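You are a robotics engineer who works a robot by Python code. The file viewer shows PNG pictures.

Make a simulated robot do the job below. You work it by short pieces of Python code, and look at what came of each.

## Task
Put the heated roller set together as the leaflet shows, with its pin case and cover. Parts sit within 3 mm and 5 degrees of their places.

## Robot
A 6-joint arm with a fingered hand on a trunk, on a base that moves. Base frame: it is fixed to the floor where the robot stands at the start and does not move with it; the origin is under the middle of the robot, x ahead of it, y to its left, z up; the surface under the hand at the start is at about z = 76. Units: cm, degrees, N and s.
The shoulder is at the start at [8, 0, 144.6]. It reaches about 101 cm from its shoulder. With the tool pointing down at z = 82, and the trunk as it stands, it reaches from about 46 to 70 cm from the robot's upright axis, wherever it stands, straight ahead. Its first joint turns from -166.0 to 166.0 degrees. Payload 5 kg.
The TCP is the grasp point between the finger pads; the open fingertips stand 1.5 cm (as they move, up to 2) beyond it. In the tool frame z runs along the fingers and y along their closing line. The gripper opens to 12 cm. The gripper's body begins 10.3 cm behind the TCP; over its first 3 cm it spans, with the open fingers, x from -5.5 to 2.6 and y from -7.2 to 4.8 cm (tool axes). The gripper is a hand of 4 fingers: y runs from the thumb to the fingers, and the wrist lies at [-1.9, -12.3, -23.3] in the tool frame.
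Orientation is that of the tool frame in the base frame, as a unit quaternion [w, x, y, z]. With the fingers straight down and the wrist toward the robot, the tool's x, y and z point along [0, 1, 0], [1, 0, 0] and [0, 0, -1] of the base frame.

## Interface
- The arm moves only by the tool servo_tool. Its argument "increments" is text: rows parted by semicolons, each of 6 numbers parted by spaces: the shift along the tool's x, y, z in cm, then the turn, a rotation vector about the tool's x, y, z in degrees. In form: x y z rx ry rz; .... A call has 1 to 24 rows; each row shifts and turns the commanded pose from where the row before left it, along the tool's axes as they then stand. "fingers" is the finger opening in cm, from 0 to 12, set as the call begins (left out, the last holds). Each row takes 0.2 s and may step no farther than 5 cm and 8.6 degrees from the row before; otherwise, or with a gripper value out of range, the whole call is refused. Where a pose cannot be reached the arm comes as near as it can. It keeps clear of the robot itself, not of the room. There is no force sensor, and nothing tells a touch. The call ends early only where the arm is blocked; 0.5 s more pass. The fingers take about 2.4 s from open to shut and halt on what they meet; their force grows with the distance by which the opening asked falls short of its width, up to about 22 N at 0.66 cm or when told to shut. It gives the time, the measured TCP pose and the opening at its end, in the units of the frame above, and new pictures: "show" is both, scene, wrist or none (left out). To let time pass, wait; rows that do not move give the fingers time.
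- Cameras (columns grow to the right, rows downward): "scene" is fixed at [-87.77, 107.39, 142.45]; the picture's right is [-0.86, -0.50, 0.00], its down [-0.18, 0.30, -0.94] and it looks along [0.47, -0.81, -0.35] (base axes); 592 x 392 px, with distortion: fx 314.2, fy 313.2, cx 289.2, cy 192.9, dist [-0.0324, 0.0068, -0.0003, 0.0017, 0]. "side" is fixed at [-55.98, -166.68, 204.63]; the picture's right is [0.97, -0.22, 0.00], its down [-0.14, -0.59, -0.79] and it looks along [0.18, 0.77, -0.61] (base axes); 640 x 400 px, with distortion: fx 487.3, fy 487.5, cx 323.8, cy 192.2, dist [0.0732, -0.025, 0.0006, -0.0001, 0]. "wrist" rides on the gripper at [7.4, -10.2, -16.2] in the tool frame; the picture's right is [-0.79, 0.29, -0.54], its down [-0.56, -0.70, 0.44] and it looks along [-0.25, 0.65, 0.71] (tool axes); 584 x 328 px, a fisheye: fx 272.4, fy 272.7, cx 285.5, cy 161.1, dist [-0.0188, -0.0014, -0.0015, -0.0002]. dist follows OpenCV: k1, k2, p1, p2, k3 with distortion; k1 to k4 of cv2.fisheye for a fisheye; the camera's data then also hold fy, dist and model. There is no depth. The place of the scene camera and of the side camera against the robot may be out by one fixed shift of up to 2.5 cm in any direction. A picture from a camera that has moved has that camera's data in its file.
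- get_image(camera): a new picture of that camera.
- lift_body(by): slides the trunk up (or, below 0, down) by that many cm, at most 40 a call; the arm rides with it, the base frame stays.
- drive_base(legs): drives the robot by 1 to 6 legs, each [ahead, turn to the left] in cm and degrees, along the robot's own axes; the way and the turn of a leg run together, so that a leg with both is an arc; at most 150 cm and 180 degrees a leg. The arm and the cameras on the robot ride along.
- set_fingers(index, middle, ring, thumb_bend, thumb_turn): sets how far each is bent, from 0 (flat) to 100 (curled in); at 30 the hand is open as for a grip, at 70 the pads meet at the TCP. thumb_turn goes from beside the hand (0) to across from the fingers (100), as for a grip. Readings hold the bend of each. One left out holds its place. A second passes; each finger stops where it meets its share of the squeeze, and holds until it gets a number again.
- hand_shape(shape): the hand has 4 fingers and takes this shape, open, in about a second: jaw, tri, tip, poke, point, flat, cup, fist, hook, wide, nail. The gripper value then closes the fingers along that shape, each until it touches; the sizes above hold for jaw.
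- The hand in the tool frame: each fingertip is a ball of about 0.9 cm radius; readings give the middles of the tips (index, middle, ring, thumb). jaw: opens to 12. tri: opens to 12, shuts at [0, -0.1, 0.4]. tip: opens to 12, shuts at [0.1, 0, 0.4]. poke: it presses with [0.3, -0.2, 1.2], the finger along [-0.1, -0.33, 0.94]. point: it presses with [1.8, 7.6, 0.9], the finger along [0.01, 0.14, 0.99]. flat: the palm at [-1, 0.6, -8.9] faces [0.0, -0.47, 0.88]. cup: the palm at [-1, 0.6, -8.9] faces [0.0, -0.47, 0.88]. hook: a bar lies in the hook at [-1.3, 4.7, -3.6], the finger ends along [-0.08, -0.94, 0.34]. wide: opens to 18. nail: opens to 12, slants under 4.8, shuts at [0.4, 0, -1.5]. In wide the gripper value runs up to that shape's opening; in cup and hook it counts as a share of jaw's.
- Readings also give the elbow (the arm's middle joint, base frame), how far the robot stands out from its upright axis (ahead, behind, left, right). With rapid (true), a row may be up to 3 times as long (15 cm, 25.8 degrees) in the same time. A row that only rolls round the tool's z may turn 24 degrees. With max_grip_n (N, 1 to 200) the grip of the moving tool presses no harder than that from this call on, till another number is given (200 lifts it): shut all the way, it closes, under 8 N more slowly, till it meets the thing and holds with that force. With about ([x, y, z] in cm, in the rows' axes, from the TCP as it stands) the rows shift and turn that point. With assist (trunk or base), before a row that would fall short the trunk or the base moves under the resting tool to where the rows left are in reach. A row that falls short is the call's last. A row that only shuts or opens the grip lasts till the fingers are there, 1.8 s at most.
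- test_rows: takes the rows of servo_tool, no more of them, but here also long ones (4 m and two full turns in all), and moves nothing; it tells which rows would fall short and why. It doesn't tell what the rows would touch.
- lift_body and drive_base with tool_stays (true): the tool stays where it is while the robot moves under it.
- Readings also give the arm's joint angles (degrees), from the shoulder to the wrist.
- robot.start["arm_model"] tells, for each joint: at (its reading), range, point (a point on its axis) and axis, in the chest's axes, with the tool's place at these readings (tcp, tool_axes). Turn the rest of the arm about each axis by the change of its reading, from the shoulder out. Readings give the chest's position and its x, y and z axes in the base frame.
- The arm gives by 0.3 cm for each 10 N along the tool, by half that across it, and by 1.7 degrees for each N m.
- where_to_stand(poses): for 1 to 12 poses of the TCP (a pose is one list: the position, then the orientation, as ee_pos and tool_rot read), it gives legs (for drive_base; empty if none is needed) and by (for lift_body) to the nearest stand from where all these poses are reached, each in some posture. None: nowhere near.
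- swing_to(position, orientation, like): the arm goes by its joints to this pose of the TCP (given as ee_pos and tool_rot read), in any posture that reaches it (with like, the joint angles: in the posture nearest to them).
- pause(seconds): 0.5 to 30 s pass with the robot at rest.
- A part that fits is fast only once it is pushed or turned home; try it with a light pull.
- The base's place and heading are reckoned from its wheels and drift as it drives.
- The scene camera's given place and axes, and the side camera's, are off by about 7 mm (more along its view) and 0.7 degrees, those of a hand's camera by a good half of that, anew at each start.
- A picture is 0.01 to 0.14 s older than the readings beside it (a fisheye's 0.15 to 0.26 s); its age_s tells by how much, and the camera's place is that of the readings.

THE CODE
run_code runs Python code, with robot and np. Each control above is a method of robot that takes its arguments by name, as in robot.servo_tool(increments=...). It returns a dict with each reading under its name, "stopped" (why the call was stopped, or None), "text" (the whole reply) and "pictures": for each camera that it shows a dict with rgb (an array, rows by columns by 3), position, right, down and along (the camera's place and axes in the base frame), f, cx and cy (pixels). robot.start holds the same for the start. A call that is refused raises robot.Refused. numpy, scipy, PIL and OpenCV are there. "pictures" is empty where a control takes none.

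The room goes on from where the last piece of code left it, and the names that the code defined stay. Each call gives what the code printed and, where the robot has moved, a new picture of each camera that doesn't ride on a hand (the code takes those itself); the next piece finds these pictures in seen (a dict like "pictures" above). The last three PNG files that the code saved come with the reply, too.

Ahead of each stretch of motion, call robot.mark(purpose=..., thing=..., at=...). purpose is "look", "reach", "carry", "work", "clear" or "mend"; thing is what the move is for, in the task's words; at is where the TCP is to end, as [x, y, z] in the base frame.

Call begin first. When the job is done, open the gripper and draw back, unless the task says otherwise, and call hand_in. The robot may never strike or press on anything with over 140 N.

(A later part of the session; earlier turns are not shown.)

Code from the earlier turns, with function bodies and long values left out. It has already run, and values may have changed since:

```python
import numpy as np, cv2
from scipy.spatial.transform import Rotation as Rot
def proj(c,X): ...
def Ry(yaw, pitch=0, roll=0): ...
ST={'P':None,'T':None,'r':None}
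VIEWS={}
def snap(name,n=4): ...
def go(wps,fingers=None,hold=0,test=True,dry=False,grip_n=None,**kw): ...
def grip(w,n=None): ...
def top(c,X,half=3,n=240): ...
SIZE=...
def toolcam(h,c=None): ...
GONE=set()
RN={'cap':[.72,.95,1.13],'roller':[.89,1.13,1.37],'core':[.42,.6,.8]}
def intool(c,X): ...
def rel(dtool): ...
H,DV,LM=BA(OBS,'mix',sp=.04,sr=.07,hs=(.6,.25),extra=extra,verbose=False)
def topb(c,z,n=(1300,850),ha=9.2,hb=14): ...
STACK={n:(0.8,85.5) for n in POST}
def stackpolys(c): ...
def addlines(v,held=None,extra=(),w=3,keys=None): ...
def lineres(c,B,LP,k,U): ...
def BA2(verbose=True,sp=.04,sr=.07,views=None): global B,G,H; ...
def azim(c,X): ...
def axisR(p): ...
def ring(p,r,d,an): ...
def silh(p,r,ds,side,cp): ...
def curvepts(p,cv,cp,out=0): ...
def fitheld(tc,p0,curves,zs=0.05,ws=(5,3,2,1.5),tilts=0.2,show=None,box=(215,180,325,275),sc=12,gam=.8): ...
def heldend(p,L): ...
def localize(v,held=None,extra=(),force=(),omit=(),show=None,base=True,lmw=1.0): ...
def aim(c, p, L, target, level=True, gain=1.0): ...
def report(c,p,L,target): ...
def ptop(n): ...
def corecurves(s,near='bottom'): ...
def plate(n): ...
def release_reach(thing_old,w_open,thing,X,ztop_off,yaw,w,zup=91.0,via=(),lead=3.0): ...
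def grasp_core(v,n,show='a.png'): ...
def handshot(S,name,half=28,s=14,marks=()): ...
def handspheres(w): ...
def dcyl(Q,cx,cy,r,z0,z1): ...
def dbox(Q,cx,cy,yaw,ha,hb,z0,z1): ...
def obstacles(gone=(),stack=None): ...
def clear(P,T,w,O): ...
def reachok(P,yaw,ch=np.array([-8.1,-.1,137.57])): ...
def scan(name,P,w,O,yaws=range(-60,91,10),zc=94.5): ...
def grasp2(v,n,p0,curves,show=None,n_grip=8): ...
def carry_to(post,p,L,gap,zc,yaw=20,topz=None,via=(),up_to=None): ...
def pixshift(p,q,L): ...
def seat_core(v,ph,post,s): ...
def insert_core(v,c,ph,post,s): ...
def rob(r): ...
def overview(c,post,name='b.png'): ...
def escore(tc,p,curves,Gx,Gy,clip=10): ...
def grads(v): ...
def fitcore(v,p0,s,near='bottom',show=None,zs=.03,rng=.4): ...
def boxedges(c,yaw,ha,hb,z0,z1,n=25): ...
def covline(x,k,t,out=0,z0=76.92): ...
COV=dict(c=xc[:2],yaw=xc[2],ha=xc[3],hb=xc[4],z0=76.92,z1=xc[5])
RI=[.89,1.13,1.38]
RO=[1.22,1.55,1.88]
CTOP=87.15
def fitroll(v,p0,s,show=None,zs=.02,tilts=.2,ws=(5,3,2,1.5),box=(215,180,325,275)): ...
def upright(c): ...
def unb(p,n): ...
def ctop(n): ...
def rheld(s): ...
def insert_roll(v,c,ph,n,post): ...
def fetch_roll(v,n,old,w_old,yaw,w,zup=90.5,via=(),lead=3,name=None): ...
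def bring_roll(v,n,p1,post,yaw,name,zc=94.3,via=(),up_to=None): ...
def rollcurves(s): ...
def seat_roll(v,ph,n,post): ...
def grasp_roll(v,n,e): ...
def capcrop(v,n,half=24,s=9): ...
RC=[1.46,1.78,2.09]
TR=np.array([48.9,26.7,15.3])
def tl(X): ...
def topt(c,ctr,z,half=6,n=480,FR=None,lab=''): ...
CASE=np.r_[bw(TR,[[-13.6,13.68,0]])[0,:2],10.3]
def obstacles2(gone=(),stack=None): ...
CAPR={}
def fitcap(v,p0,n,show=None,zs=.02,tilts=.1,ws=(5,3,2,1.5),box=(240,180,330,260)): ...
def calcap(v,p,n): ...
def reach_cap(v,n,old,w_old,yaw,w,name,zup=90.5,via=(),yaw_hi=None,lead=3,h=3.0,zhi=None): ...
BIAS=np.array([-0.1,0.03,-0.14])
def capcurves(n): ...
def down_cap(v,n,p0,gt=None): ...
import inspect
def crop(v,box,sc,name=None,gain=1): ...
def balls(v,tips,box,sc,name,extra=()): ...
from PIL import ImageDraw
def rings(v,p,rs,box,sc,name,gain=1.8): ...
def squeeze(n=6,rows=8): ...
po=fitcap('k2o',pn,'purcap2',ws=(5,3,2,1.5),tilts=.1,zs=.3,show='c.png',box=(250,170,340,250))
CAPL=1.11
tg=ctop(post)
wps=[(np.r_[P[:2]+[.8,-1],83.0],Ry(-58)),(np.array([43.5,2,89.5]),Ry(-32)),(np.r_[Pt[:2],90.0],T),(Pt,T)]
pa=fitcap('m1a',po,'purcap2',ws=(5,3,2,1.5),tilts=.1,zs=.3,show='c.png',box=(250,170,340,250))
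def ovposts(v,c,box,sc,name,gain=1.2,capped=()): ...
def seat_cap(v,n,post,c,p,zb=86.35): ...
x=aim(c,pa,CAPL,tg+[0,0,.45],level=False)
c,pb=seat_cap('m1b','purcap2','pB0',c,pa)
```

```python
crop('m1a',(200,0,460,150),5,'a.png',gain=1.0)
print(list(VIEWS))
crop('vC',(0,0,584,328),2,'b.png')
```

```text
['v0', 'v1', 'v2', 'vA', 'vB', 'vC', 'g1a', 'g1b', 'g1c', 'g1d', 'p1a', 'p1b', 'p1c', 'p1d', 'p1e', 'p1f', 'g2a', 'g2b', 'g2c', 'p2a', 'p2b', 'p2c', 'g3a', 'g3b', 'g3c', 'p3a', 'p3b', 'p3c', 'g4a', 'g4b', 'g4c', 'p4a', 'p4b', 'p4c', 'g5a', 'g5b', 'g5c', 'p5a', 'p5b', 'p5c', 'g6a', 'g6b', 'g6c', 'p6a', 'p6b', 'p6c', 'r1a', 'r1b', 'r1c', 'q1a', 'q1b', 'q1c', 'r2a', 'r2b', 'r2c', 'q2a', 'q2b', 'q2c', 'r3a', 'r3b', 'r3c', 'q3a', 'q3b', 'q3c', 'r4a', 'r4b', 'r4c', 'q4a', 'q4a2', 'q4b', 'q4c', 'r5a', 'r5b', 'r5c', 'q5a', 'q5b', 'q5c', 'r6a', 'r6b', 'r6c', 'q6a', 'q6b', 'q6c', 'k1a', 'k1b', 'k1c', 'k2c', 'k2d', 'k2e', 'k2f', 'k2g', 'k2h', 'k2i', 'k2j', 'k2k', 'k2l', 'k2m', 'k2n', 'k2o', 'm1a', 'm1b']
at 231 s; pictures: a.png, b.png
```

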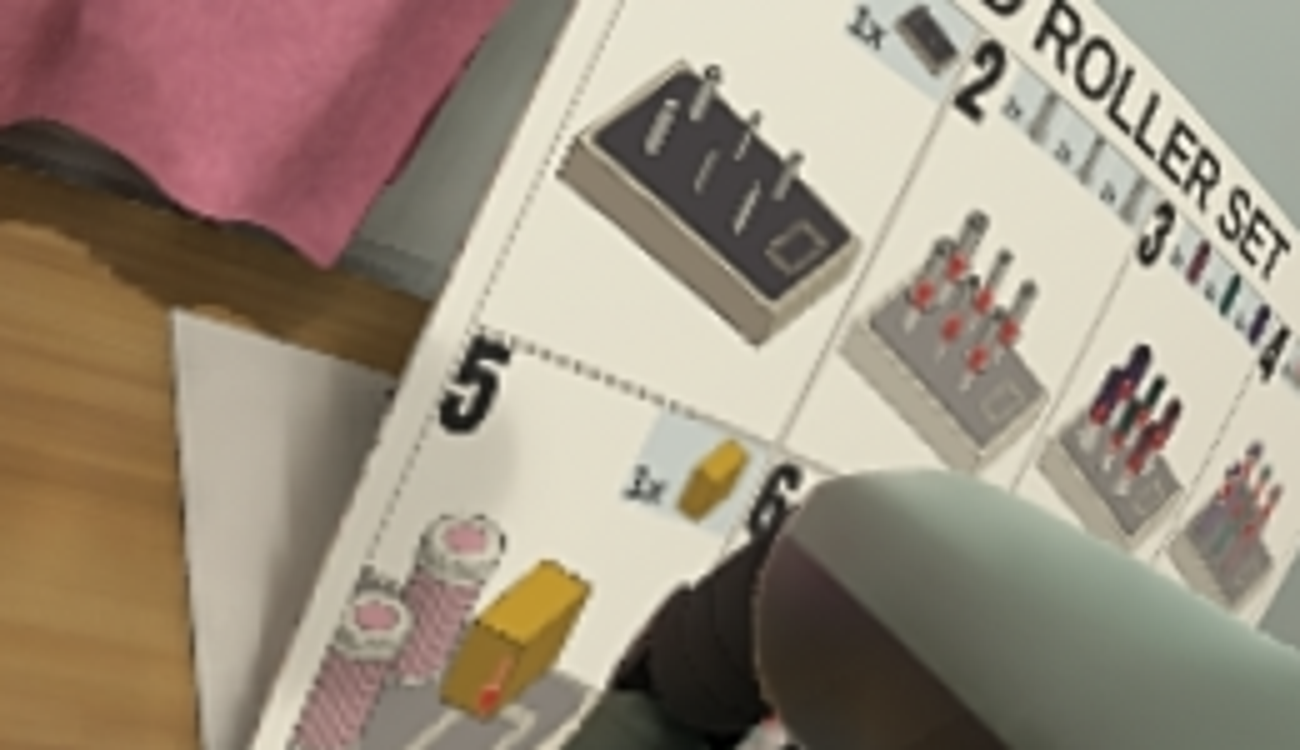

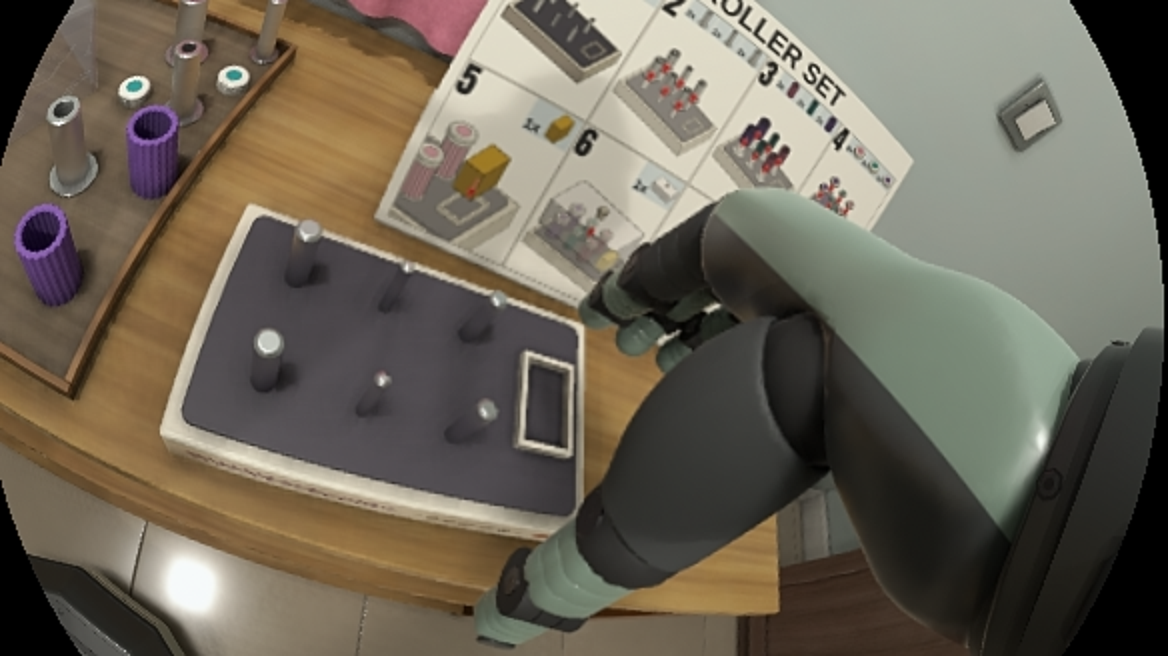

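```python
def nailmodel(w):
    h=w/2
    ch=[[((0.3,-h-.9,-1.65),.9),((0.15,-h-3.6,-2.7),1.2),((-.2,-h-3.9,-6.6),1.4),((-.5,-5,-10.5),2.2)],
        [((0.27,h+.9,-1.5),.9),((.4,h+2.7,-2.9),1.0),((.6,h+3.4,-5.7),1.1),((1,3.4,-10),1.4)],
        [((-1.15,-.45,-5.5),.9),((-1.2,1.6,-4.3),1.0),((-1.3,4.3,-5.6),1.1),((-1.3,3.4,-10),1.4)],
        [((-3.3,-.9,-6.5),.9),((-3.4,1.2,-5.2),1.0),((-3.5,4,-6),1.1),((-3.6,3.4,-10),1.4)]]
    S=[]
    for c_ in ch:
        for (a,ra),(b,rb) in zip(c_[:-1],c_[1:]):
            for t in np.linspace(0,1,6): S.append(np.r_[np.array(a)*(1-t)+np.array(b)*t,ra*(1-t)+rb*t])
    return np.array(S),ch
def drawhand(v,w,box,sc,name):
    tc=toolcam(H,VIEWS[v]); im=crop(v,box,sc,gain=1.5); d=ImageDraw.Draw(im)
    for c_ in nailmodel(w)[1]:
        for t,r in c_:
            t=np.array(t,float); wv=t-tc['position']; wv/=np.linalg.norm(wv); a=np.cross(wv,[1,0,0]); a/=np.linalg.norm(a); b=np.cross(wv,a)
            for u in proj(tc,np.array([t+r*(a*np.cos(q)+b*np.sin(q)) for q in np.linspace(0,2*np.pi,40)]+[t])):
                x,y=(u[0]+.5-box[0])*sc,(u[1]+.5-box[1])*sc; d.ellipse([x-1.2,y-1.2,x+1.2,y+1.2],fill=(255,0,0))
    im.save(name)
drawhand('k2l',4.85,(230,80,440,328),5,'a.png')
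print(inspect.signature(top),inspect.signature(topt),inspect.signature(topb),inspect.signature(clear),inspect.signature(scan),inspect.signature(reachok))
print(COV,CASE)
for n in ['purcap1','tealcap1','tealcap2','pinkcap_near','pinkcap_far']: print(n,LM[n].round(2),tl(LM[n]).round(2))
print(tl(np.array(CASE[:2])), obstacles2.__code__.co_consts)
```

```text
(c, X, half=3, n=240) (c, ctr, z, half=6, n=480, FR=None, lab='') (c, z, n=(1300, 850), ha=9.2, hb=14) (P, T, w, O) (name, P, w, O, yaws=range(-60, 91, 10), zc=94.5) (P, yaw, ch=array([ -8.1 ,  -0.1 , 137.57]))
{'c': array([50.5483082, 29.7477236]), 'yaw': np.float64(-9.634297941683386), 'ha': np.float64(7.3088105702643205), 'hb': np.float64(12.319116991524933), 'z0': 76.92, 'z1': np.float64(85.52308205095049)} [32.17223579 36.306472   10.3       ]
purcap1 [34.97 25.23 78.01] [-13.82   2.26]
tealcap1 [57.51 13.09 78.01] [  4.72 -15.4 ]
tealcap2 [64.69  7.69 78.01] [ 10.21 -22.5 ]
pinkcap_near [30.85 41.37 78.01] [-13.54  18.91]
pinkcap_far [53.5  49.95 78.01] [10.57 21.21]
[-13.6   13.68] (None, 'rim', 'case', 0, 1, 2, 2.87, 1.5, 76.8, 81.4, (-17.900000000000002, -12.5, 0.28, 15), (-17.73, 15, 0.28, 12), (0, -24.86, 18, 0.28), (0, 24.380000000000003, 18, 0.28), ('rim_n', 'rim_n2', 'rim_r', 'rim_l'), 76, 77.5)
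at 231 s; pictures: a.png
```

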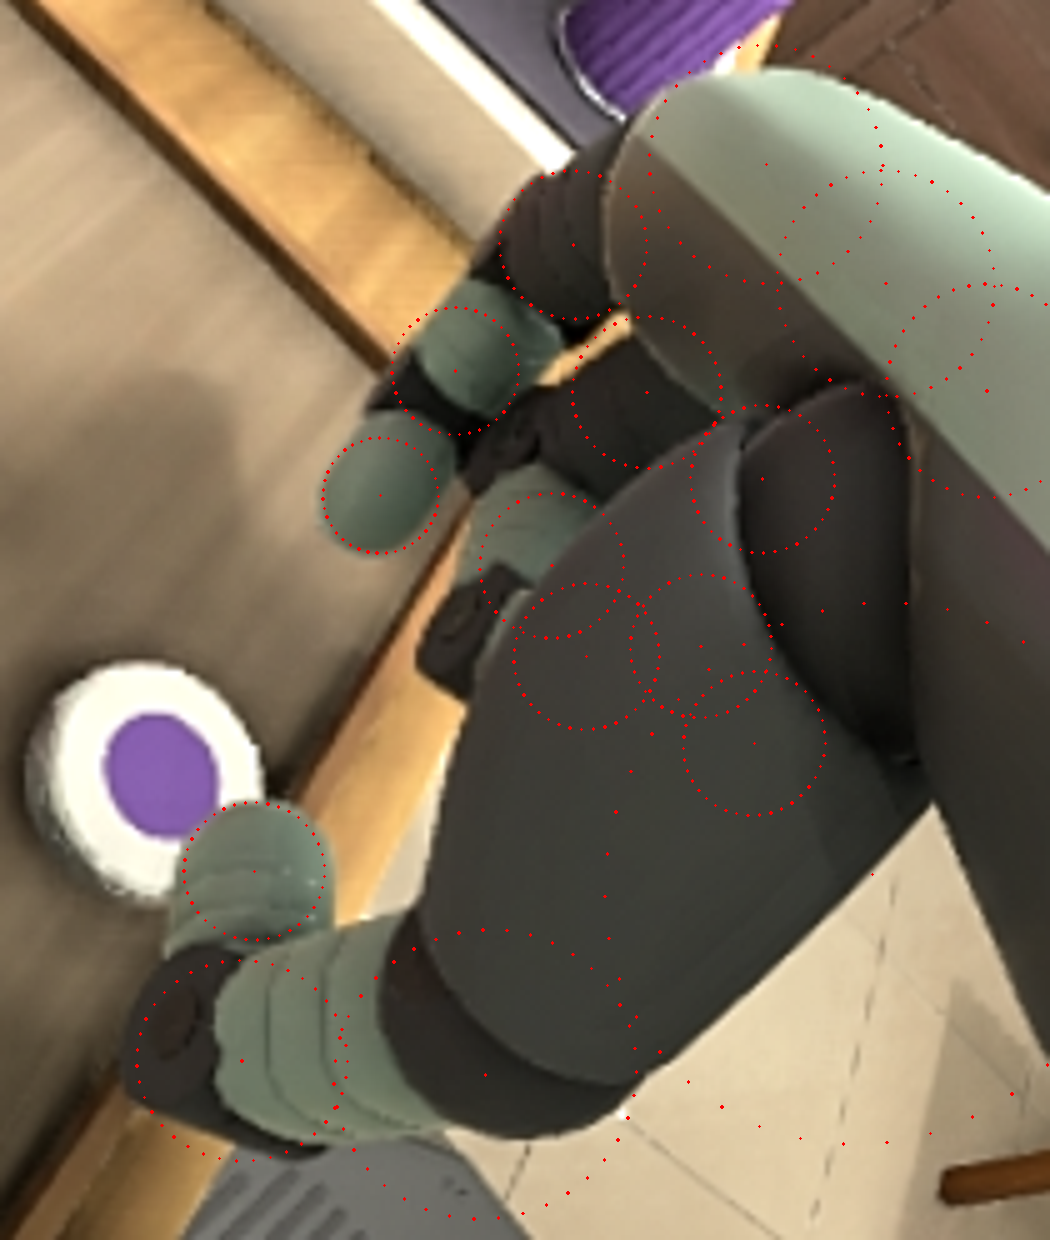

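```python
def nailmodel(w):
    h=w/2
    ch=[[((0.3,-h-.9,-1.65),.9),((0.2,-h-3.4,-2.5),1.15),((-.2,-h-3.3,-6.3),1.4),((-.5,-4.5,-10.5),2.2)],
        [((0.27,h+.9,-1.5),.9),((.4,h+2.6,-2.6),1.0),((.6,h+3.4,-5.2),1.1),((1,3.4,-10),1.4)],
        [((-1.15,-.45,-5.5),.9),((-1.15,.9,-3.4),1.0),((-1.3,3.8,-4.1),1.1),((-1.3,3.4,-10),1.4)],
        [((-3.3,-.9,-6.5),.9),((-3.4,.6,-4.3),1.0),((-3.5,3.6,-4.8),1.1),((-3.6,3.4,-10),1.4)]]
    S=[]
    for c_ in ch:
        for (a,ra),(b,rb) in zip(c_[:-1],c_[1:]):
            for t in np.linspace(0,1,6): S.append(np.r_[np.array(a)*(1-t)+np.array(b)*t,ra*(1-t)+rb*t])
    for x in (-4,-1.5,1.1):
        for y in (-5.7,-2,3.3): S.append([x,y,-11.8,1.5])
    S.append([7.4,-10.2,-17,3]); S.append([-1.9,-12.3,-23.3,5])
    return np.array(S),ch
def dbox(X,ctr,yaw,ha,hb,z0,z1):
    a=np.radians(yaw); d=X[:,:2]-ctr; q=np.c_[d@[np.cos(a),np.sin(a)],d@[-np.sin(a),np.cos(a)],X[:,2]-(z0+z1)/2]
    e=np.abs(q)-[ha,hb,(z1-z0)/2]; return np.linalg.norm(np.maximum(e,0),axis=1)+np.minimum(e.max(1),0)
def dcyl(X,ctr,r,z0,z1):
    e=np.c_[np.linalg.norm(X[:,:2]-ctr,axis=1)-r,np.abs(X[:,2]-(z0+z1)/2)-(z1-z0)/2]; return np.linalg.norm(np.maximum(e,0),axis=1)+np.minimum(e.max(1),0)
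def trayw(a,b):
    t=np.radians(TR[2]); return np.array(TR[:2])+a*np.array([np.cos(t),np.sin(t)])+b*np.array([-np.sin(t),np.cos(t)])
def obst(X,skip=(),capped=()):
    o={}
    if 'cover' not in skip:
        o['cover']=dbox(X,COV['c'],COV['yaw'],7.31,12.32,76.9,85.55); o['knob']=dcyl(X,COV['c'],1.6,85,88.25)
    if 'case' not in skip: o['case']=dbox(X,CASE[:2],CASE[2],2.87,1.5,76.8,81.4)
    for nm,(a,b,ha,hb) in dict(rim_n=(-17.9,-12.5,.28,15),rim_n2=(-17.73,15,.28,12),rim_r=(0,-24.86,18,.28),rim_l=(0,24.38,18,.28),rim_f=(17.9,0,.28,25)).items():
        o[nm]=dbox(X,trayw(a,b),TR[2],ha,hb,76,77.5)
    for n in ['purcap1','tealcap1','tealcap2','pinkcap_near','pinkcap_far']:
        if n not in GONE and n not in skip: o[n]=dcyl(X,LM[n][:2],RC[SIZE[n]],76.9,78.0)
    for n in ['pA0','pA1','pA2','pB0','pB1','pB2']:
        if n in skip: continue
        s=SIZE[n]; t=ctop(n)[:2]
        o[n]=dcyl(X,t,RC[s],80,87.7) if n in capped else np.minimum(dcyl(X,t,RO[s],80,86.45),dcyl(X,t,RI[s],80,87.15))
    v=(X[:,:2]-[20.3,50.7])@[.966,.26]
    o['towel']=np.where((X[:,1]<29)&(X[:,1]>-13)&(X[:,2]>80),42-v,99)
    return o
def nclear(P,T,w,skip=(),capped=(),S=None):
    S=nailmodel(w)[0] if S is None else S; X=P+S[:,:3]@T.T
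    o={k:(d-S[:,3]).min() for k,d in obst(X,skip,capped).items()}; k=min(o,key=o.get); return round(o[k],2),k
for n,w in [('purcap1',4.8),('tealcap1',3.8),('tealcap2',3.8),('pinkcap_near',4.4),('pinkcap_far',4.4)]:
    print(n)
    s=''
    for yaw in range(-80,101,10):
        T=Ry(yaw); P=np.r_[LM[n][:2],76.2]-T@[.27,0,0]
        s+=' %d:%.1f%s,%s/%s'%(yaw,*nclear(P,T,w,skip=[n]),reachok(P,yaw),reachok(P+[0,0,8],yaw))
    print(s)
for post,cp in [('pB0',[]),('pA0',['pB0']),('pB1',['pB0','pA0']),('pA1',['pB0','pA0','pB1']),('pB2',['pB0','pA0','pB1','pA1']),('pA2',['pB0','pA0','pB1','pA1','pB2'])]:
    s=post
    for yaw in range(-50,61,10):
        T=Ry(yaw); P=np.r_[ctop(post)[:2],85.85]-T@[.27,0,0]; w=2*RC[SIZE[post]]+.6
        s+=' %d:%.1f%s,%s'%(yaw,*nclear(P,T,w,skip=[post],capped=cp),reachok(P+[0,0,3],yaw))
    print(s)
```

```text
purcap1
 -80:2.0rim_n,False/False -70:2.0rim_n,False/False -60:1.3rim_n2,True/False -50:0.5rim_n2,True/False -40:0.1rim_n2,True/True -30:-0.2rim_n2,True/True -20:-0.3rim_n2,True/True -10:-0.4rim_n2,True/True 0:-0.4rim_n2,True/True 10:-0.4rim_n,True/True 20:-0.4rim_n,True/True 30:-0.4rim_n,True/True 40:-0.3rim_n,True/True 50:-0.3rim_n,True/True 60:-0.1rim_n,True/True 70:0.1rim_n,True/True 80:0.7rim_n,True/True 90:1.5rim_n,True/True 100:1.3cover,True/True
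tealcap1
 -80:-1.8cover,True/True -70:-2.4cover,True/True -60:-2.2cover,True/True -50:-1.6cover,True/True -40:-0.8cover,True/True -30:-0.0cover,True/True -20:0.8cover,True/True -10:1.6cover,True/True 0:2.0cover,True/True 10:2.2cover,True/True 20:2.5cover,True/True 30:2.8cover,True/True 40:2.6cover,True/True 50:2.1cover,True/True 60:1.5cover,True/True 70:0.9cover,True/True 80:0.4cover,True/True 90:-0.3cover,True/True 100:-0.9cover,True/True
tealcap2
 -80:-0.7towel,True/True -70:-0.7rim_r,True/True -60:-0.7rim_r,True/True -50:-0.7rim_r,True/True -40:-0.7rim_r,True/True -30:-0.7rim_r,True/True -20:-0.4rim_r,True/True -10:-0.1rim_r,True/True 0:0.4rim_r,True/True 10:0.9rim_r,True/True 20:0.8rim_r,True/True 30:0.2rim_r,True/True 40:-0.2rim_r,True/True 50:-0.4rim_r,True/True 60:-0.5rim_r,True/True 70:-0.6rim_r,True/True 80:-0.6rim_r,False/True 90:-0.6rim_r,False/True 100:-0.5rim_r,False/False
pinkcap_near
 -80:-2.4case,False/False -70:-2.3case,False/False -60:-2.1case,True/False -50:-1.6case,True/False -40:-1.6case,True/False -30:-1.7case,True/True -20:-1.7case,True/True -10:-1.7case,True/True 0:-1.6case,True/True 10:-1.1case,True/True 20:-0.8case,True/True 30:-0.7case,True/True 40:-0.4case,True/True 50:-0.2rim_n2,True/True 60:-0.5case,True/True 70:-1.2case,True/True 80:-2.0case,True/True 90:-2.4case,True/True 100:-2.5case,True/True
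pinkcap_far
 -80:-0.6rim_l,False/False -70:-0.6rim_l,False/False -60:-0.6rim_l,False/False -50:-0.5rim_l,False/False -40:-0.4rim_l,False/False -30:-0.3rim_l,False/True -20:-0.1rim_l,False/True -10:0.2rim_l,False/True 0:0.8rim_l,True/True 10:1.6rim_l,True/True 20:1.4cover,True/True 30:1.0rim_l,True/True 40:0.4rim_l,True/True 50:0.0rim_l,True/True 60:-0.3rim_l,True/True 70:-0.5rim_l,True/True 80:-0.7rim_l,False/True 90:-0.7rim_l,False/True 100:-0.7rim_l,False/False
pB0 -50:0.8pB1,True -40:1.4pB1,True -30:1.9pB1,True -20:1.9pA0,True -10:1.1pA0,True 0:0.4pA0,True 10:0.0pA0,True 20:-0.1pA0,True 30:0.1pA0,True 40:0.5pA0,True 50:1.3pA0,True 60:1.4pA1,True
pA0 -50:0.8pA1,True -40:1.4pA1,True -30:1.9pA1,True -20:1.3pB0,True -10:0.5pB0,True 0:-0.1pB0,True 10:-0.4pB0,True 20:-0.4pB0,True 30:-0.3pB0,True 40:0.1pB0,True 50:0.8pB0,True 60:1.4pB0,True
pB1 -50:-0.6pB0,True -40:-0.1pB0,True -30:0.7pB0,True -20:0.7pA0,True -10:0.9pA0,True 0:0.9pA1,True 10:0.4pA1,True 20:0.3pA1,True 30:0.5pA1,True 40:1.1pA1,True 50:1.8pA2,True 60:1.3pB0,True
pA1 -50:-0.6pA0,True -40:-0.1pA0,True -30:0.7pA0,True -20:1.4pA0,True -10:1.3pB1,True 0:0.7pB1,True 10:0.3pB1,True 20:0.3pB1,True 30:0.5pB1,True 40:0.9pB1,True 50:1.5pB1,True 60:1.3pA0,True
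pB2 -50:-0.3pB1,True -40:0.4pB1,True -30:1.0pA1,True -20:0.9pA1,True -10:1.1pA1,True 0:0.6pA2,True 10:0.2pA2,True 20:0.1pA2,True 30:0.2pA2,True 40:0.8pA2,True 50:1.6pA2,True 60:1.8pB1,True
pA2 -50:-0.3pA1,True -40:0.4pA1,True -30:1.2pA1,True -20:1.6pB2,True -10:0.8pB2,True 0:0.2pB2,True 10:-0.1pB2,True 20:-0.2pB2,True 30:0.0pB2,True 40:0.5pB2,True 50:1.1pB2,True 60:1.6pB2,True
at 231 s; pictures: none, as the robot has not moved
```

```python
from scipy.spatial.transform import Slerp
CAPPED=['pB0']
def pathclear(wps,w,skip=(),S=None,first=0.0,P0=None,T0=None):
    pts=[(ST['P'] if P0 is None else P0,ST['T'] if T0 is None else T0)]+list(wps); out=[]
    for (a,Ta),(b,Tb) in zip(pts[:-1],pts[1:]):
        sl=Slerp([0,1],Rot.from_matrix([Ta,Tb])); best=(99,'')
        for t in np.linspace(0,1,15):
            x=nclear(a*(1-t)+b*t,sl(t).as_matrix(),w,skip=skip,capped=CAPPED,S=S)
            if x[0]<best[0]: best=(float(x[0]),x[1])
        out.append(best)
    print('clear',out)
GN=np.array([0.27,-0.05,-1.8])
def plan_reach(n,yaw,w,via=(),yaw_hi=None,zup=89.0,zhi=None,h=1.9,pitch=1.0,skip=()):
    P=ST['P']; T=Ry(yaw,pitch); Pt=LM[n]-T@GN+[0,0,h]-BIAS
    wps=[(np.r_[P[:2],zup],ST['T'])]+list(via)+[(np.r_[Pt[:2],zup-1 if zhi is None else zhi],Ry(yaw if yaw_hi is None else yaw_hi,pitch)),(Pt,T)]
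    pathclear(wps,w,skip=[n]+list(skip)); go(wps,fingers=w,hold=3,blend=3,dry=True)
    return wps
def do_reach(v,n,wps,old,w_old,w,name):
    P=ST['P']; X=LM[n]
    robot.mark(purpose='clear',thing=old,at=[float(P[0]),float(P[1]),float(wps[0][0][2])]); grip(w_old)
    robot.mark(purpose='reach',thing=name,at=[float(X[0]),float(X[1]),76.2])
    go(wps,fingers=w,hold=3,blend=3)
    snap(v+'a',8); c=localize(v+'a',force=[n],base=False,held=[])
    e=intool(c,LM[n]); p0=fitcap(v+'a',np.r_[e,upright(c)],n,ws=(3,2,1.5),tilts=.002,zs=.02,box=(240,175,330,255),show='c.png'); print('map',e.round(2),'tcp',c['Pt'].round(2),ST['r']['fingertips'])
    return c,p0
wps=plan_reach('purcap1',-48,4.8,via=[(np.array([40,10,88.5]),Ry(-28))],yaw_hi=-37,zhi=85,skip=['pB0'])
```

```text
clear [(1.64, 'pA0'), (3.81, 'pA0'), (1.9, 'cover'), (1.18, 'cover')]
18 rows ok
at 231 s; pictures: scene, side
```

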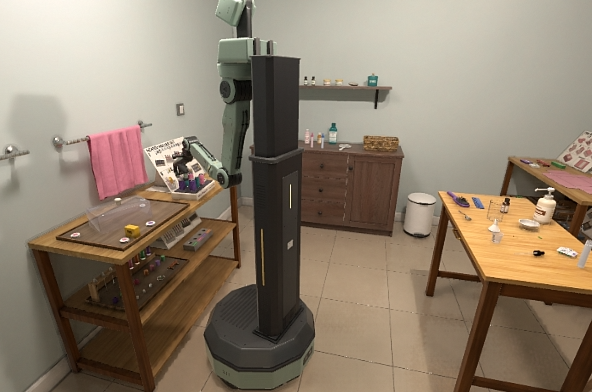

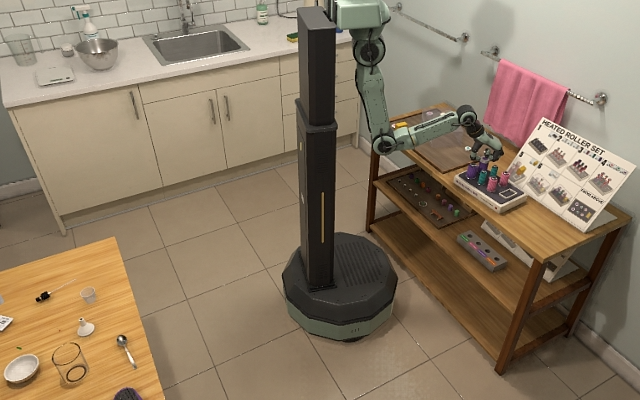

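```python
wps=plan_reach('purcap1',-48,4.8,via=[(np.array([40,10,89.0]),Ry(-28))],yaw_hi=-37,zhi=85,zup=90.5,skip=['pB0'])
CAPR['purcap1']=CAPR['purcap2']
c,p0=do_reach('n2','purcap1',wps,'purple cap',4.8,4.8,'purple cap')
STACK['pB0']=(2.09,87.7)
```

```text
clear [(1.64, 'pA0'), (5.09, 'pA0'), (2.02, 'cover'), (1.18, 'cover')]
18 rows ok
t=232.3 pos [ 52.04 -10.49  85.74] err [-0.16 -0.   -0.11] [ 0.09  0.07 -0.01] grip 4.82 stopped None
  tips [[0.19, 3.27, -1.53], [-1.15, -0.49, -5.93], [-3.29, -0.86, -6.69], [0.22, -3.44, -1.58]] [64.0, 95.0, 96.0, 43.0, 100.0]
t=236.1 pos [34.79 24.96 78.28] err [-0.14 -0.    0.02] [0.06 0.53 0.2 ] grip 4.82 stopped None
loc n2a [ 0.    0.02 -0.01 -0.08  0.02  0.  ] lm 2 rms 0.01 {} true-cmd [-0.15 -0.06  0.08]
held [ 0.37 -0.11  0.31] tilt [ 0.3 -0.6] n [44, 20] res [0.13, 0.1]
map [ 0.37 -0.12  0.31] tcp [34.78 24.9  78.33] [[0.19, 3.27, -1.53], [-1.1, -0.45, -5.58], [-3.27, -0.76, -6.56], [0.22, -3.44, -1.58]]
at 236 s; pictures: scene, side, c.png
```

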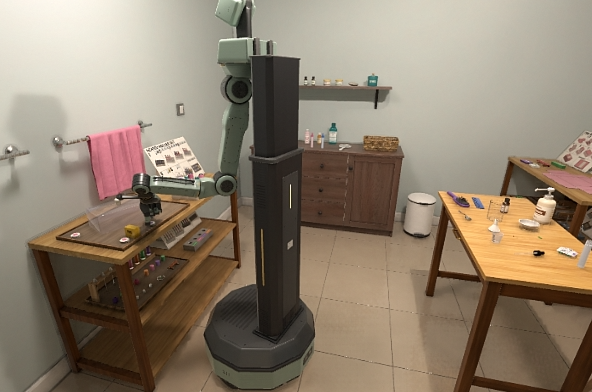

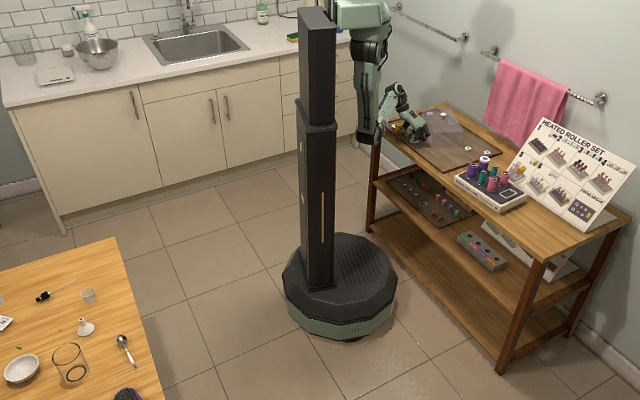

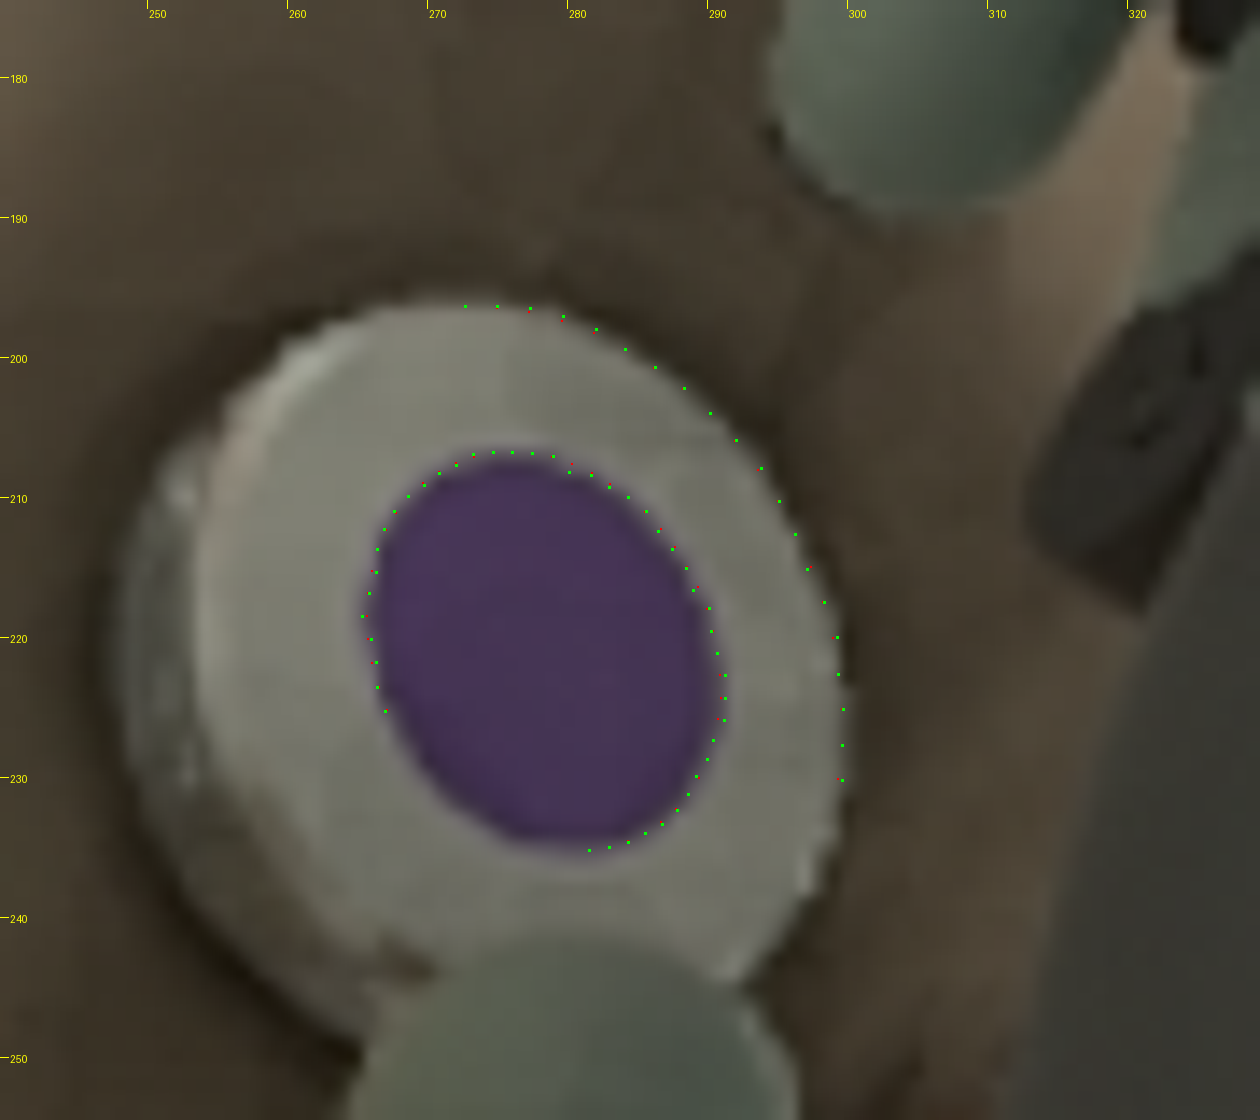

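```python
CB=(250,170,340,250)
def down_close(v,n,p0,gt=(0.25,-0.08,-1.9),tol=.2,cal=False):
    gt=np.array(gt); d=p0[:3]-gt
    go([(rel([d[0],d[1],.35*d[2]]),ST['T']),(rel(d),ST['T'])],vmax=.8,slow_end=(.3,.4),hold=1,blend=.3)
    snap(v+'b',6); p=fitcap(v+'b',np.r_[gt+[0,0,.1],p0[3:]],n,ws=(4,3,2,1.5),tilts=.003,zs=.3 if not cal else .02); print(ST['r']['fingertips'])
    if np.abs(p[:2]-gt[:2]).max()>tol or p[2]>-1.66: print('CHECK'); return p
    squeeze(5,8); snap(v+'c',8)
    p=fitcap(v+'c',p,n,ws=(4,3,2,1.5),tilts=.1,zs=.3,show='c.png',box=CB); return p
p1=down_close('n2','purcap1',p0)
```

```text
t=237.4 pos [34.93 25.01 76.25] err [-0.09 -0.03  0.21] [0.14 0.32 0.09] grip 4.81 stopped None
held [ 0.29 -0.07 -1.82] tilt [ 0.4 -0.7] n [44, 18] res [0.11, 0.28]
[[0.19, 3.27, -1.53], [-1.1, -0.45, -5.58], [-3.27, -0.76, -6.56], [0.22, -3.44, -1.58]]
t=239.4 pos [34.98 25.02 76.22] err [0. 0. 0.] [0. 0. 0.] grip 3.74 stopped None
  tips [[0.28, 2.84, -1.46], [-1.04, -0.37, -6.74], [-3.34, -0.72, -7.59], [0.2, -2.95, -1.74]] [70.0, 99.0, 100.0, 48.0, 100.0]
held [ 0.3  -0.12 -1.85] tilt [-0.  -1.2] n [44, 20] res [0.13, 0.16]
at 239 s; pictures: scene, side, c.png
```

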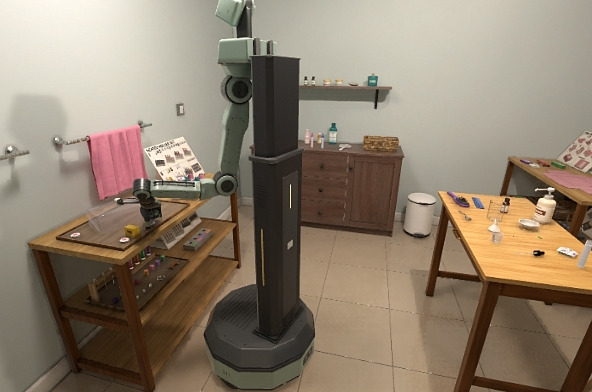

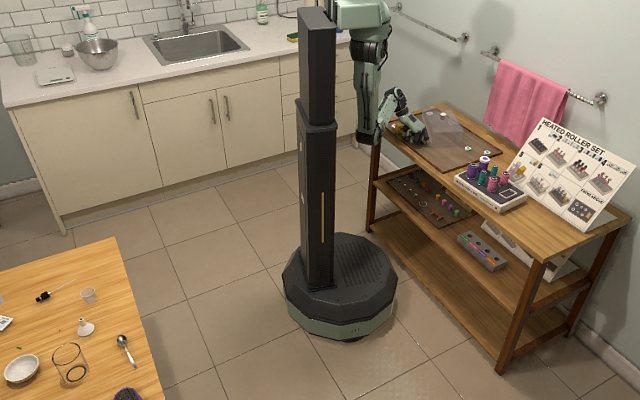

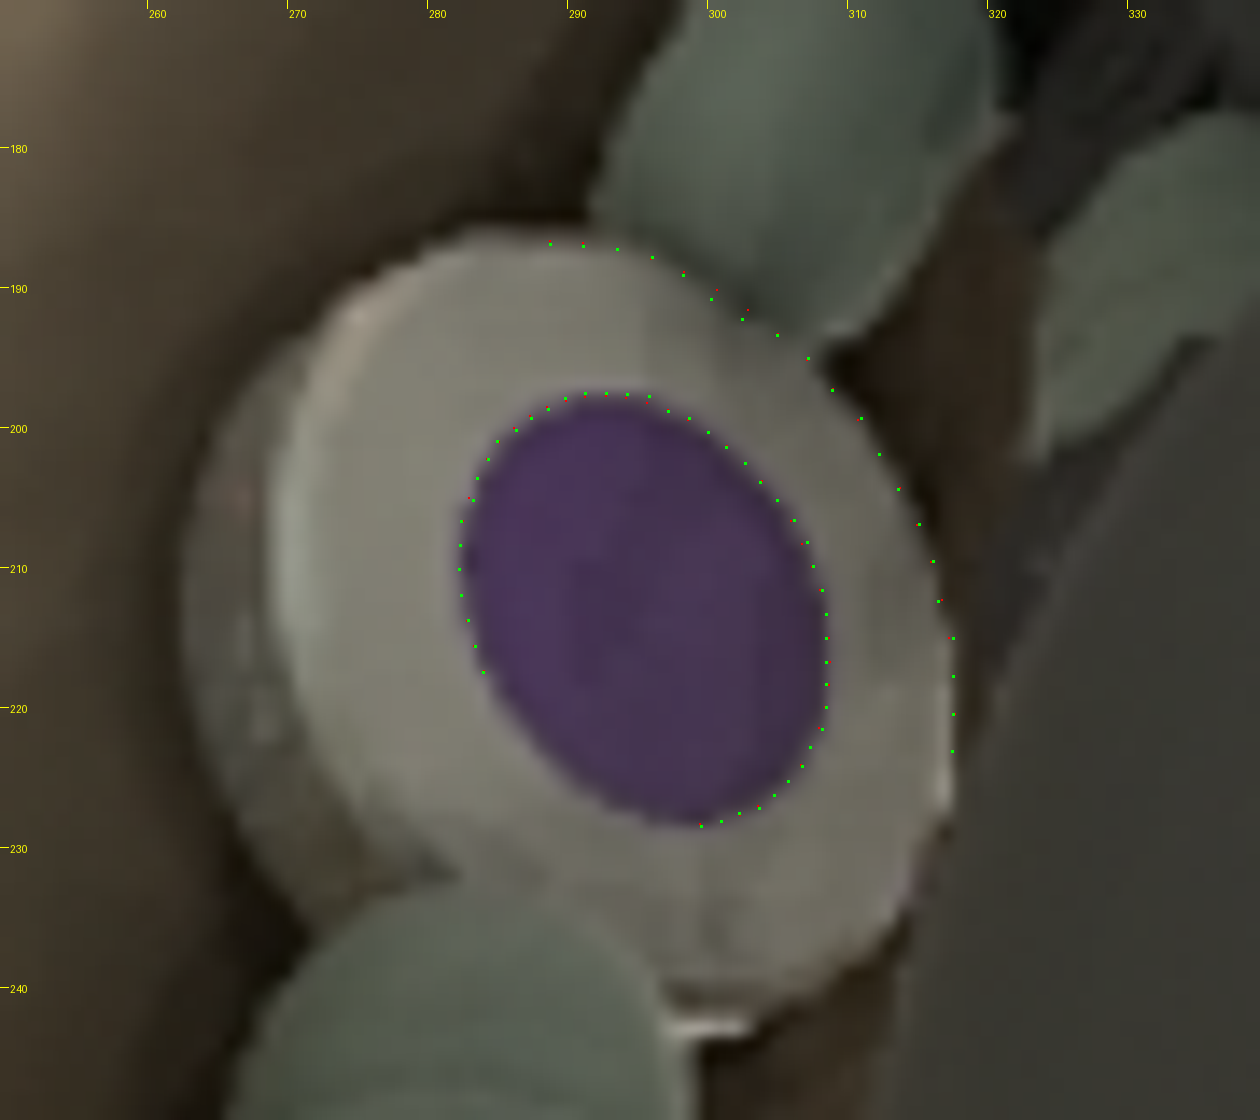

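```python
def carry_cap(v,n,name,post,p,yaw,via,w,up=4.0,zc=89.8,gap=1.0,dry=False):
    tg=ctop(post); T=Ry(yaw,0.5); Pt=tg+[0,0,gap]-T@heldend(p,CAPL)-BIAS*[1,1,.3]; P=ST['P']
    wps=[(P+[0,0,up],ST['T'])]+list(via)+[(np.r_[Pt[:2],zc],T),(Pt,T)]
    S=np.vstack([nailmodel(w)[0]]+[[p[0]+(RC[SIZE[n]]-.5)*np.cos(a),p[1]+(RC[SIZE[n]]-.5)*np.sin(a),p[2]+.6,.55] for a in np.arange(8)*np.pi/4])
    pathclear(wps,w,skip=[n],S=S)
    go(wps,hold=3,blend=3,slow_start=(.8,.8,1.2),dry=True)
    if dry: return
    GONE.add(n)
    robot.mark(purpose='carry',thing=name,at=[float(tg[0]),float(tg[1]),85.9])
    go(wps,hold=3,blend=3,slow_start=(.8,.8,1.2))
    snap(v,8)
    pa=fitcap(v,p,n,ws=(5,3,2,1.5),tilts=.1,zs=.3,show='c.png',box=CB); print(ST['r']['fingertips'])
    c=localize(v,held=[(2.3,-1.8),(2.3,-.6)]); report(c,pa,CAPL,tg)
    ovposts(v,c,(190,130,400,320),6,'a.png',gain=1.4,capped=CAPPED)
    return c,pa
P=ST['P']
via=[(np.r_[P[:2]+[0,-1.5],85.0],Ry(-36)),(np.array([38.5,10,89.0]),Ry(-28))]
c,pa=carry_cap('m2a','purcap1','purple cap','pA0',p1,-26,via,3.8)
```

```text
clear [(0.54, 'rim_n2'), (1.57, 'cover'), (2.24, 'cover'), (3.27, 'pA0'), (0.99, 'pA0')]
19 rows ok
t=243.3 pos [ 45.45 -12.91  87.27] err [-0.18 -0.08 -0.18] [-0.11  0.11 -0.4 ] grip 3.63 stopped None
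held [ 0.33 -0.1  -1.81] tilt [ 0.4 -3.6] n [44, 20] res [0.16, 0.19]
[[0.28, 2.84, -1.46], [-1.14, -0.28, -6.73], [-3.26, -0.57, -7.6], [0.38, -2.82, -1.7]]
loc m2a [ 0.05  0.03  0.06 -0.05 -0.04  0.1 ] lm 2 rms 0.04 {'pl': (24, -0.02), 'pn': (5, -0.03), 'pf': (7, -0.07), 'wf': (12, 0.0)} true-cmd [-0.28 -0.04 -0.08]
end [ 45.34 -12.5   88.07] off [-0.18 -0.03  0.92] lean [-2.8  1.8]
at 243 s; pictures: scene, side, c.png, a.png
```

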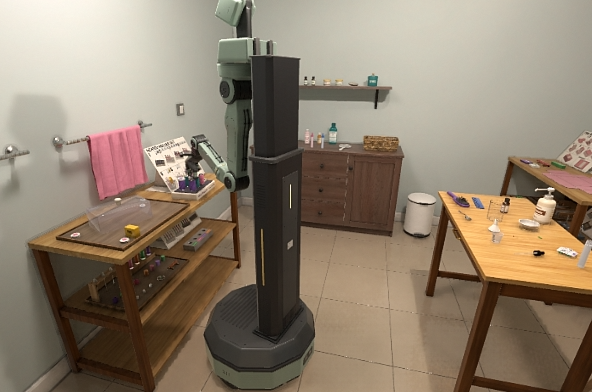

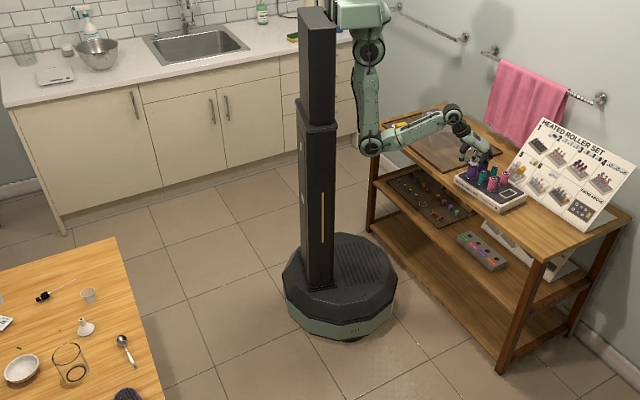

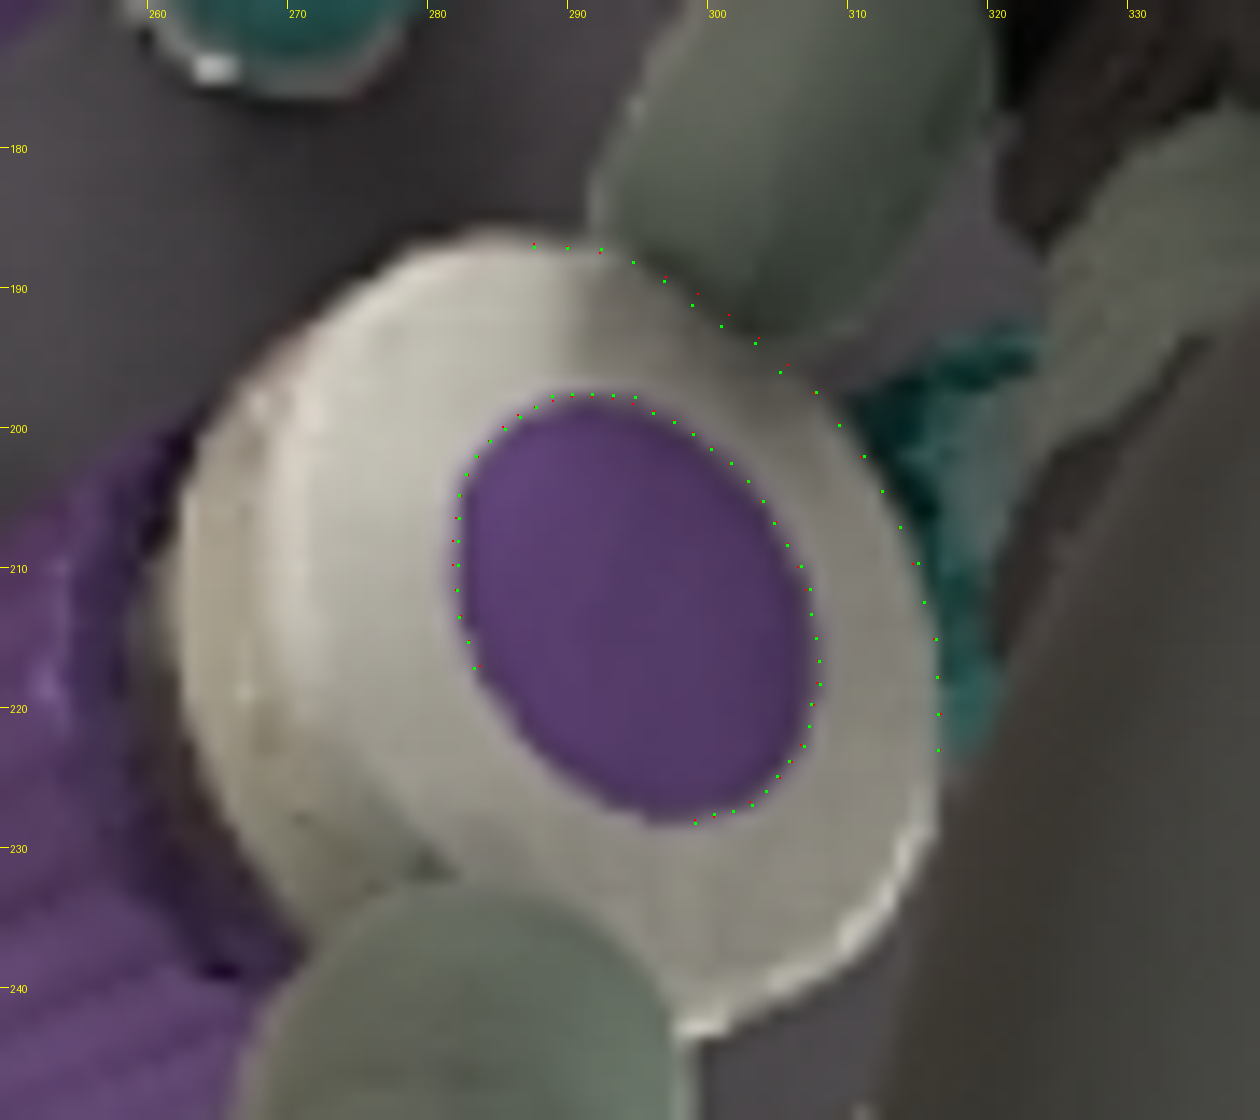

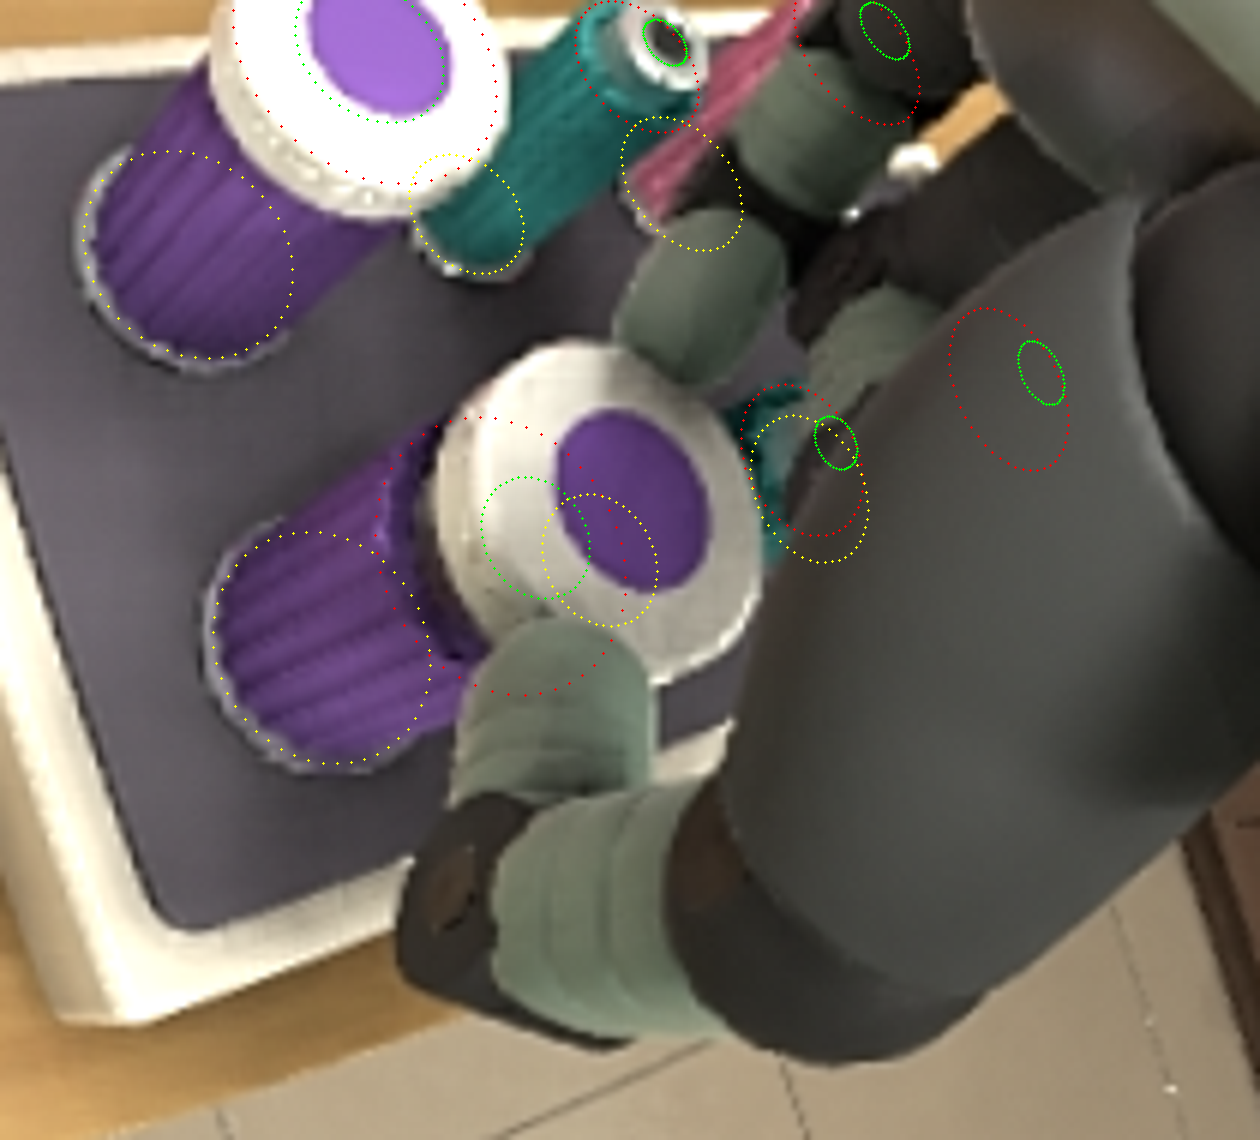

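```python
def seat_cap(v,n,post,c,p,zb=86.42,lev=.7):
    tg=ctop(post); q=p.copy(); 
    up_=upright(c); q[3:]=up_+lev*(p[3:]-up_)
    P1,T1=aim(c,q,CAPL,tg+[0,0,.4],level=True)
    P2=P1+[0,0,zb-(CTOP+.4)]
    go([(P1,T1),(P2,T1)],vmax=.45,hold=2,blend=.1)
    snap(v,8)
    pb=fitcap(v,p,n,ws=(5,3,2,1.5),tilts=.1,zs=.3,show='c.png',box=CB); print(ST['r']['fingertips'])
    c=localize(v,held=[(2.3,-1.8),(2.3,-.6)])
    report(c,pb,CAPL,tg); print('dot',(c['Pt']+c['Tt']@pb[:3]).round(2))
    return c,pb
c,pb=seat_cap('m2b','purcap1','pA0',c,pa)
```

```text
t=244.7 pos [ 45.53 -12.75  85.87] err [-0.29  0.06  0.06] [0.09 0.3  0.17] grip 3.68 stopped None
held [ 0.31 -0.09 -1.9 ] tilt [ 0.6 -3.3] n [44, 18] res [0.16, 0.25]
[[0.27, 2.69, -1.46], [-1.14, -0.28, -6.73], [-3.26, -0.57, -7.6], [0.38, -2.82, -1.7]]
loc m2b [ 0.06  0.06 -0.03  0.   -0.05  0.02] lm 2 rms 0.13 {'pl': (24, -0.02), 'pn': (4, -0.03), 'pf': (7, 0.11), 'wf': (11, 0.07)} true-cmd [-0.3  -0.    0.08]
end [ 45.5  -12.44  86.66] off [-0.03  0.03 -0.49] lean [-0.6  0.6]
dot [ 45.51 -12.45  87.77]
at 245 s; pictures: scene, side, c.png
```

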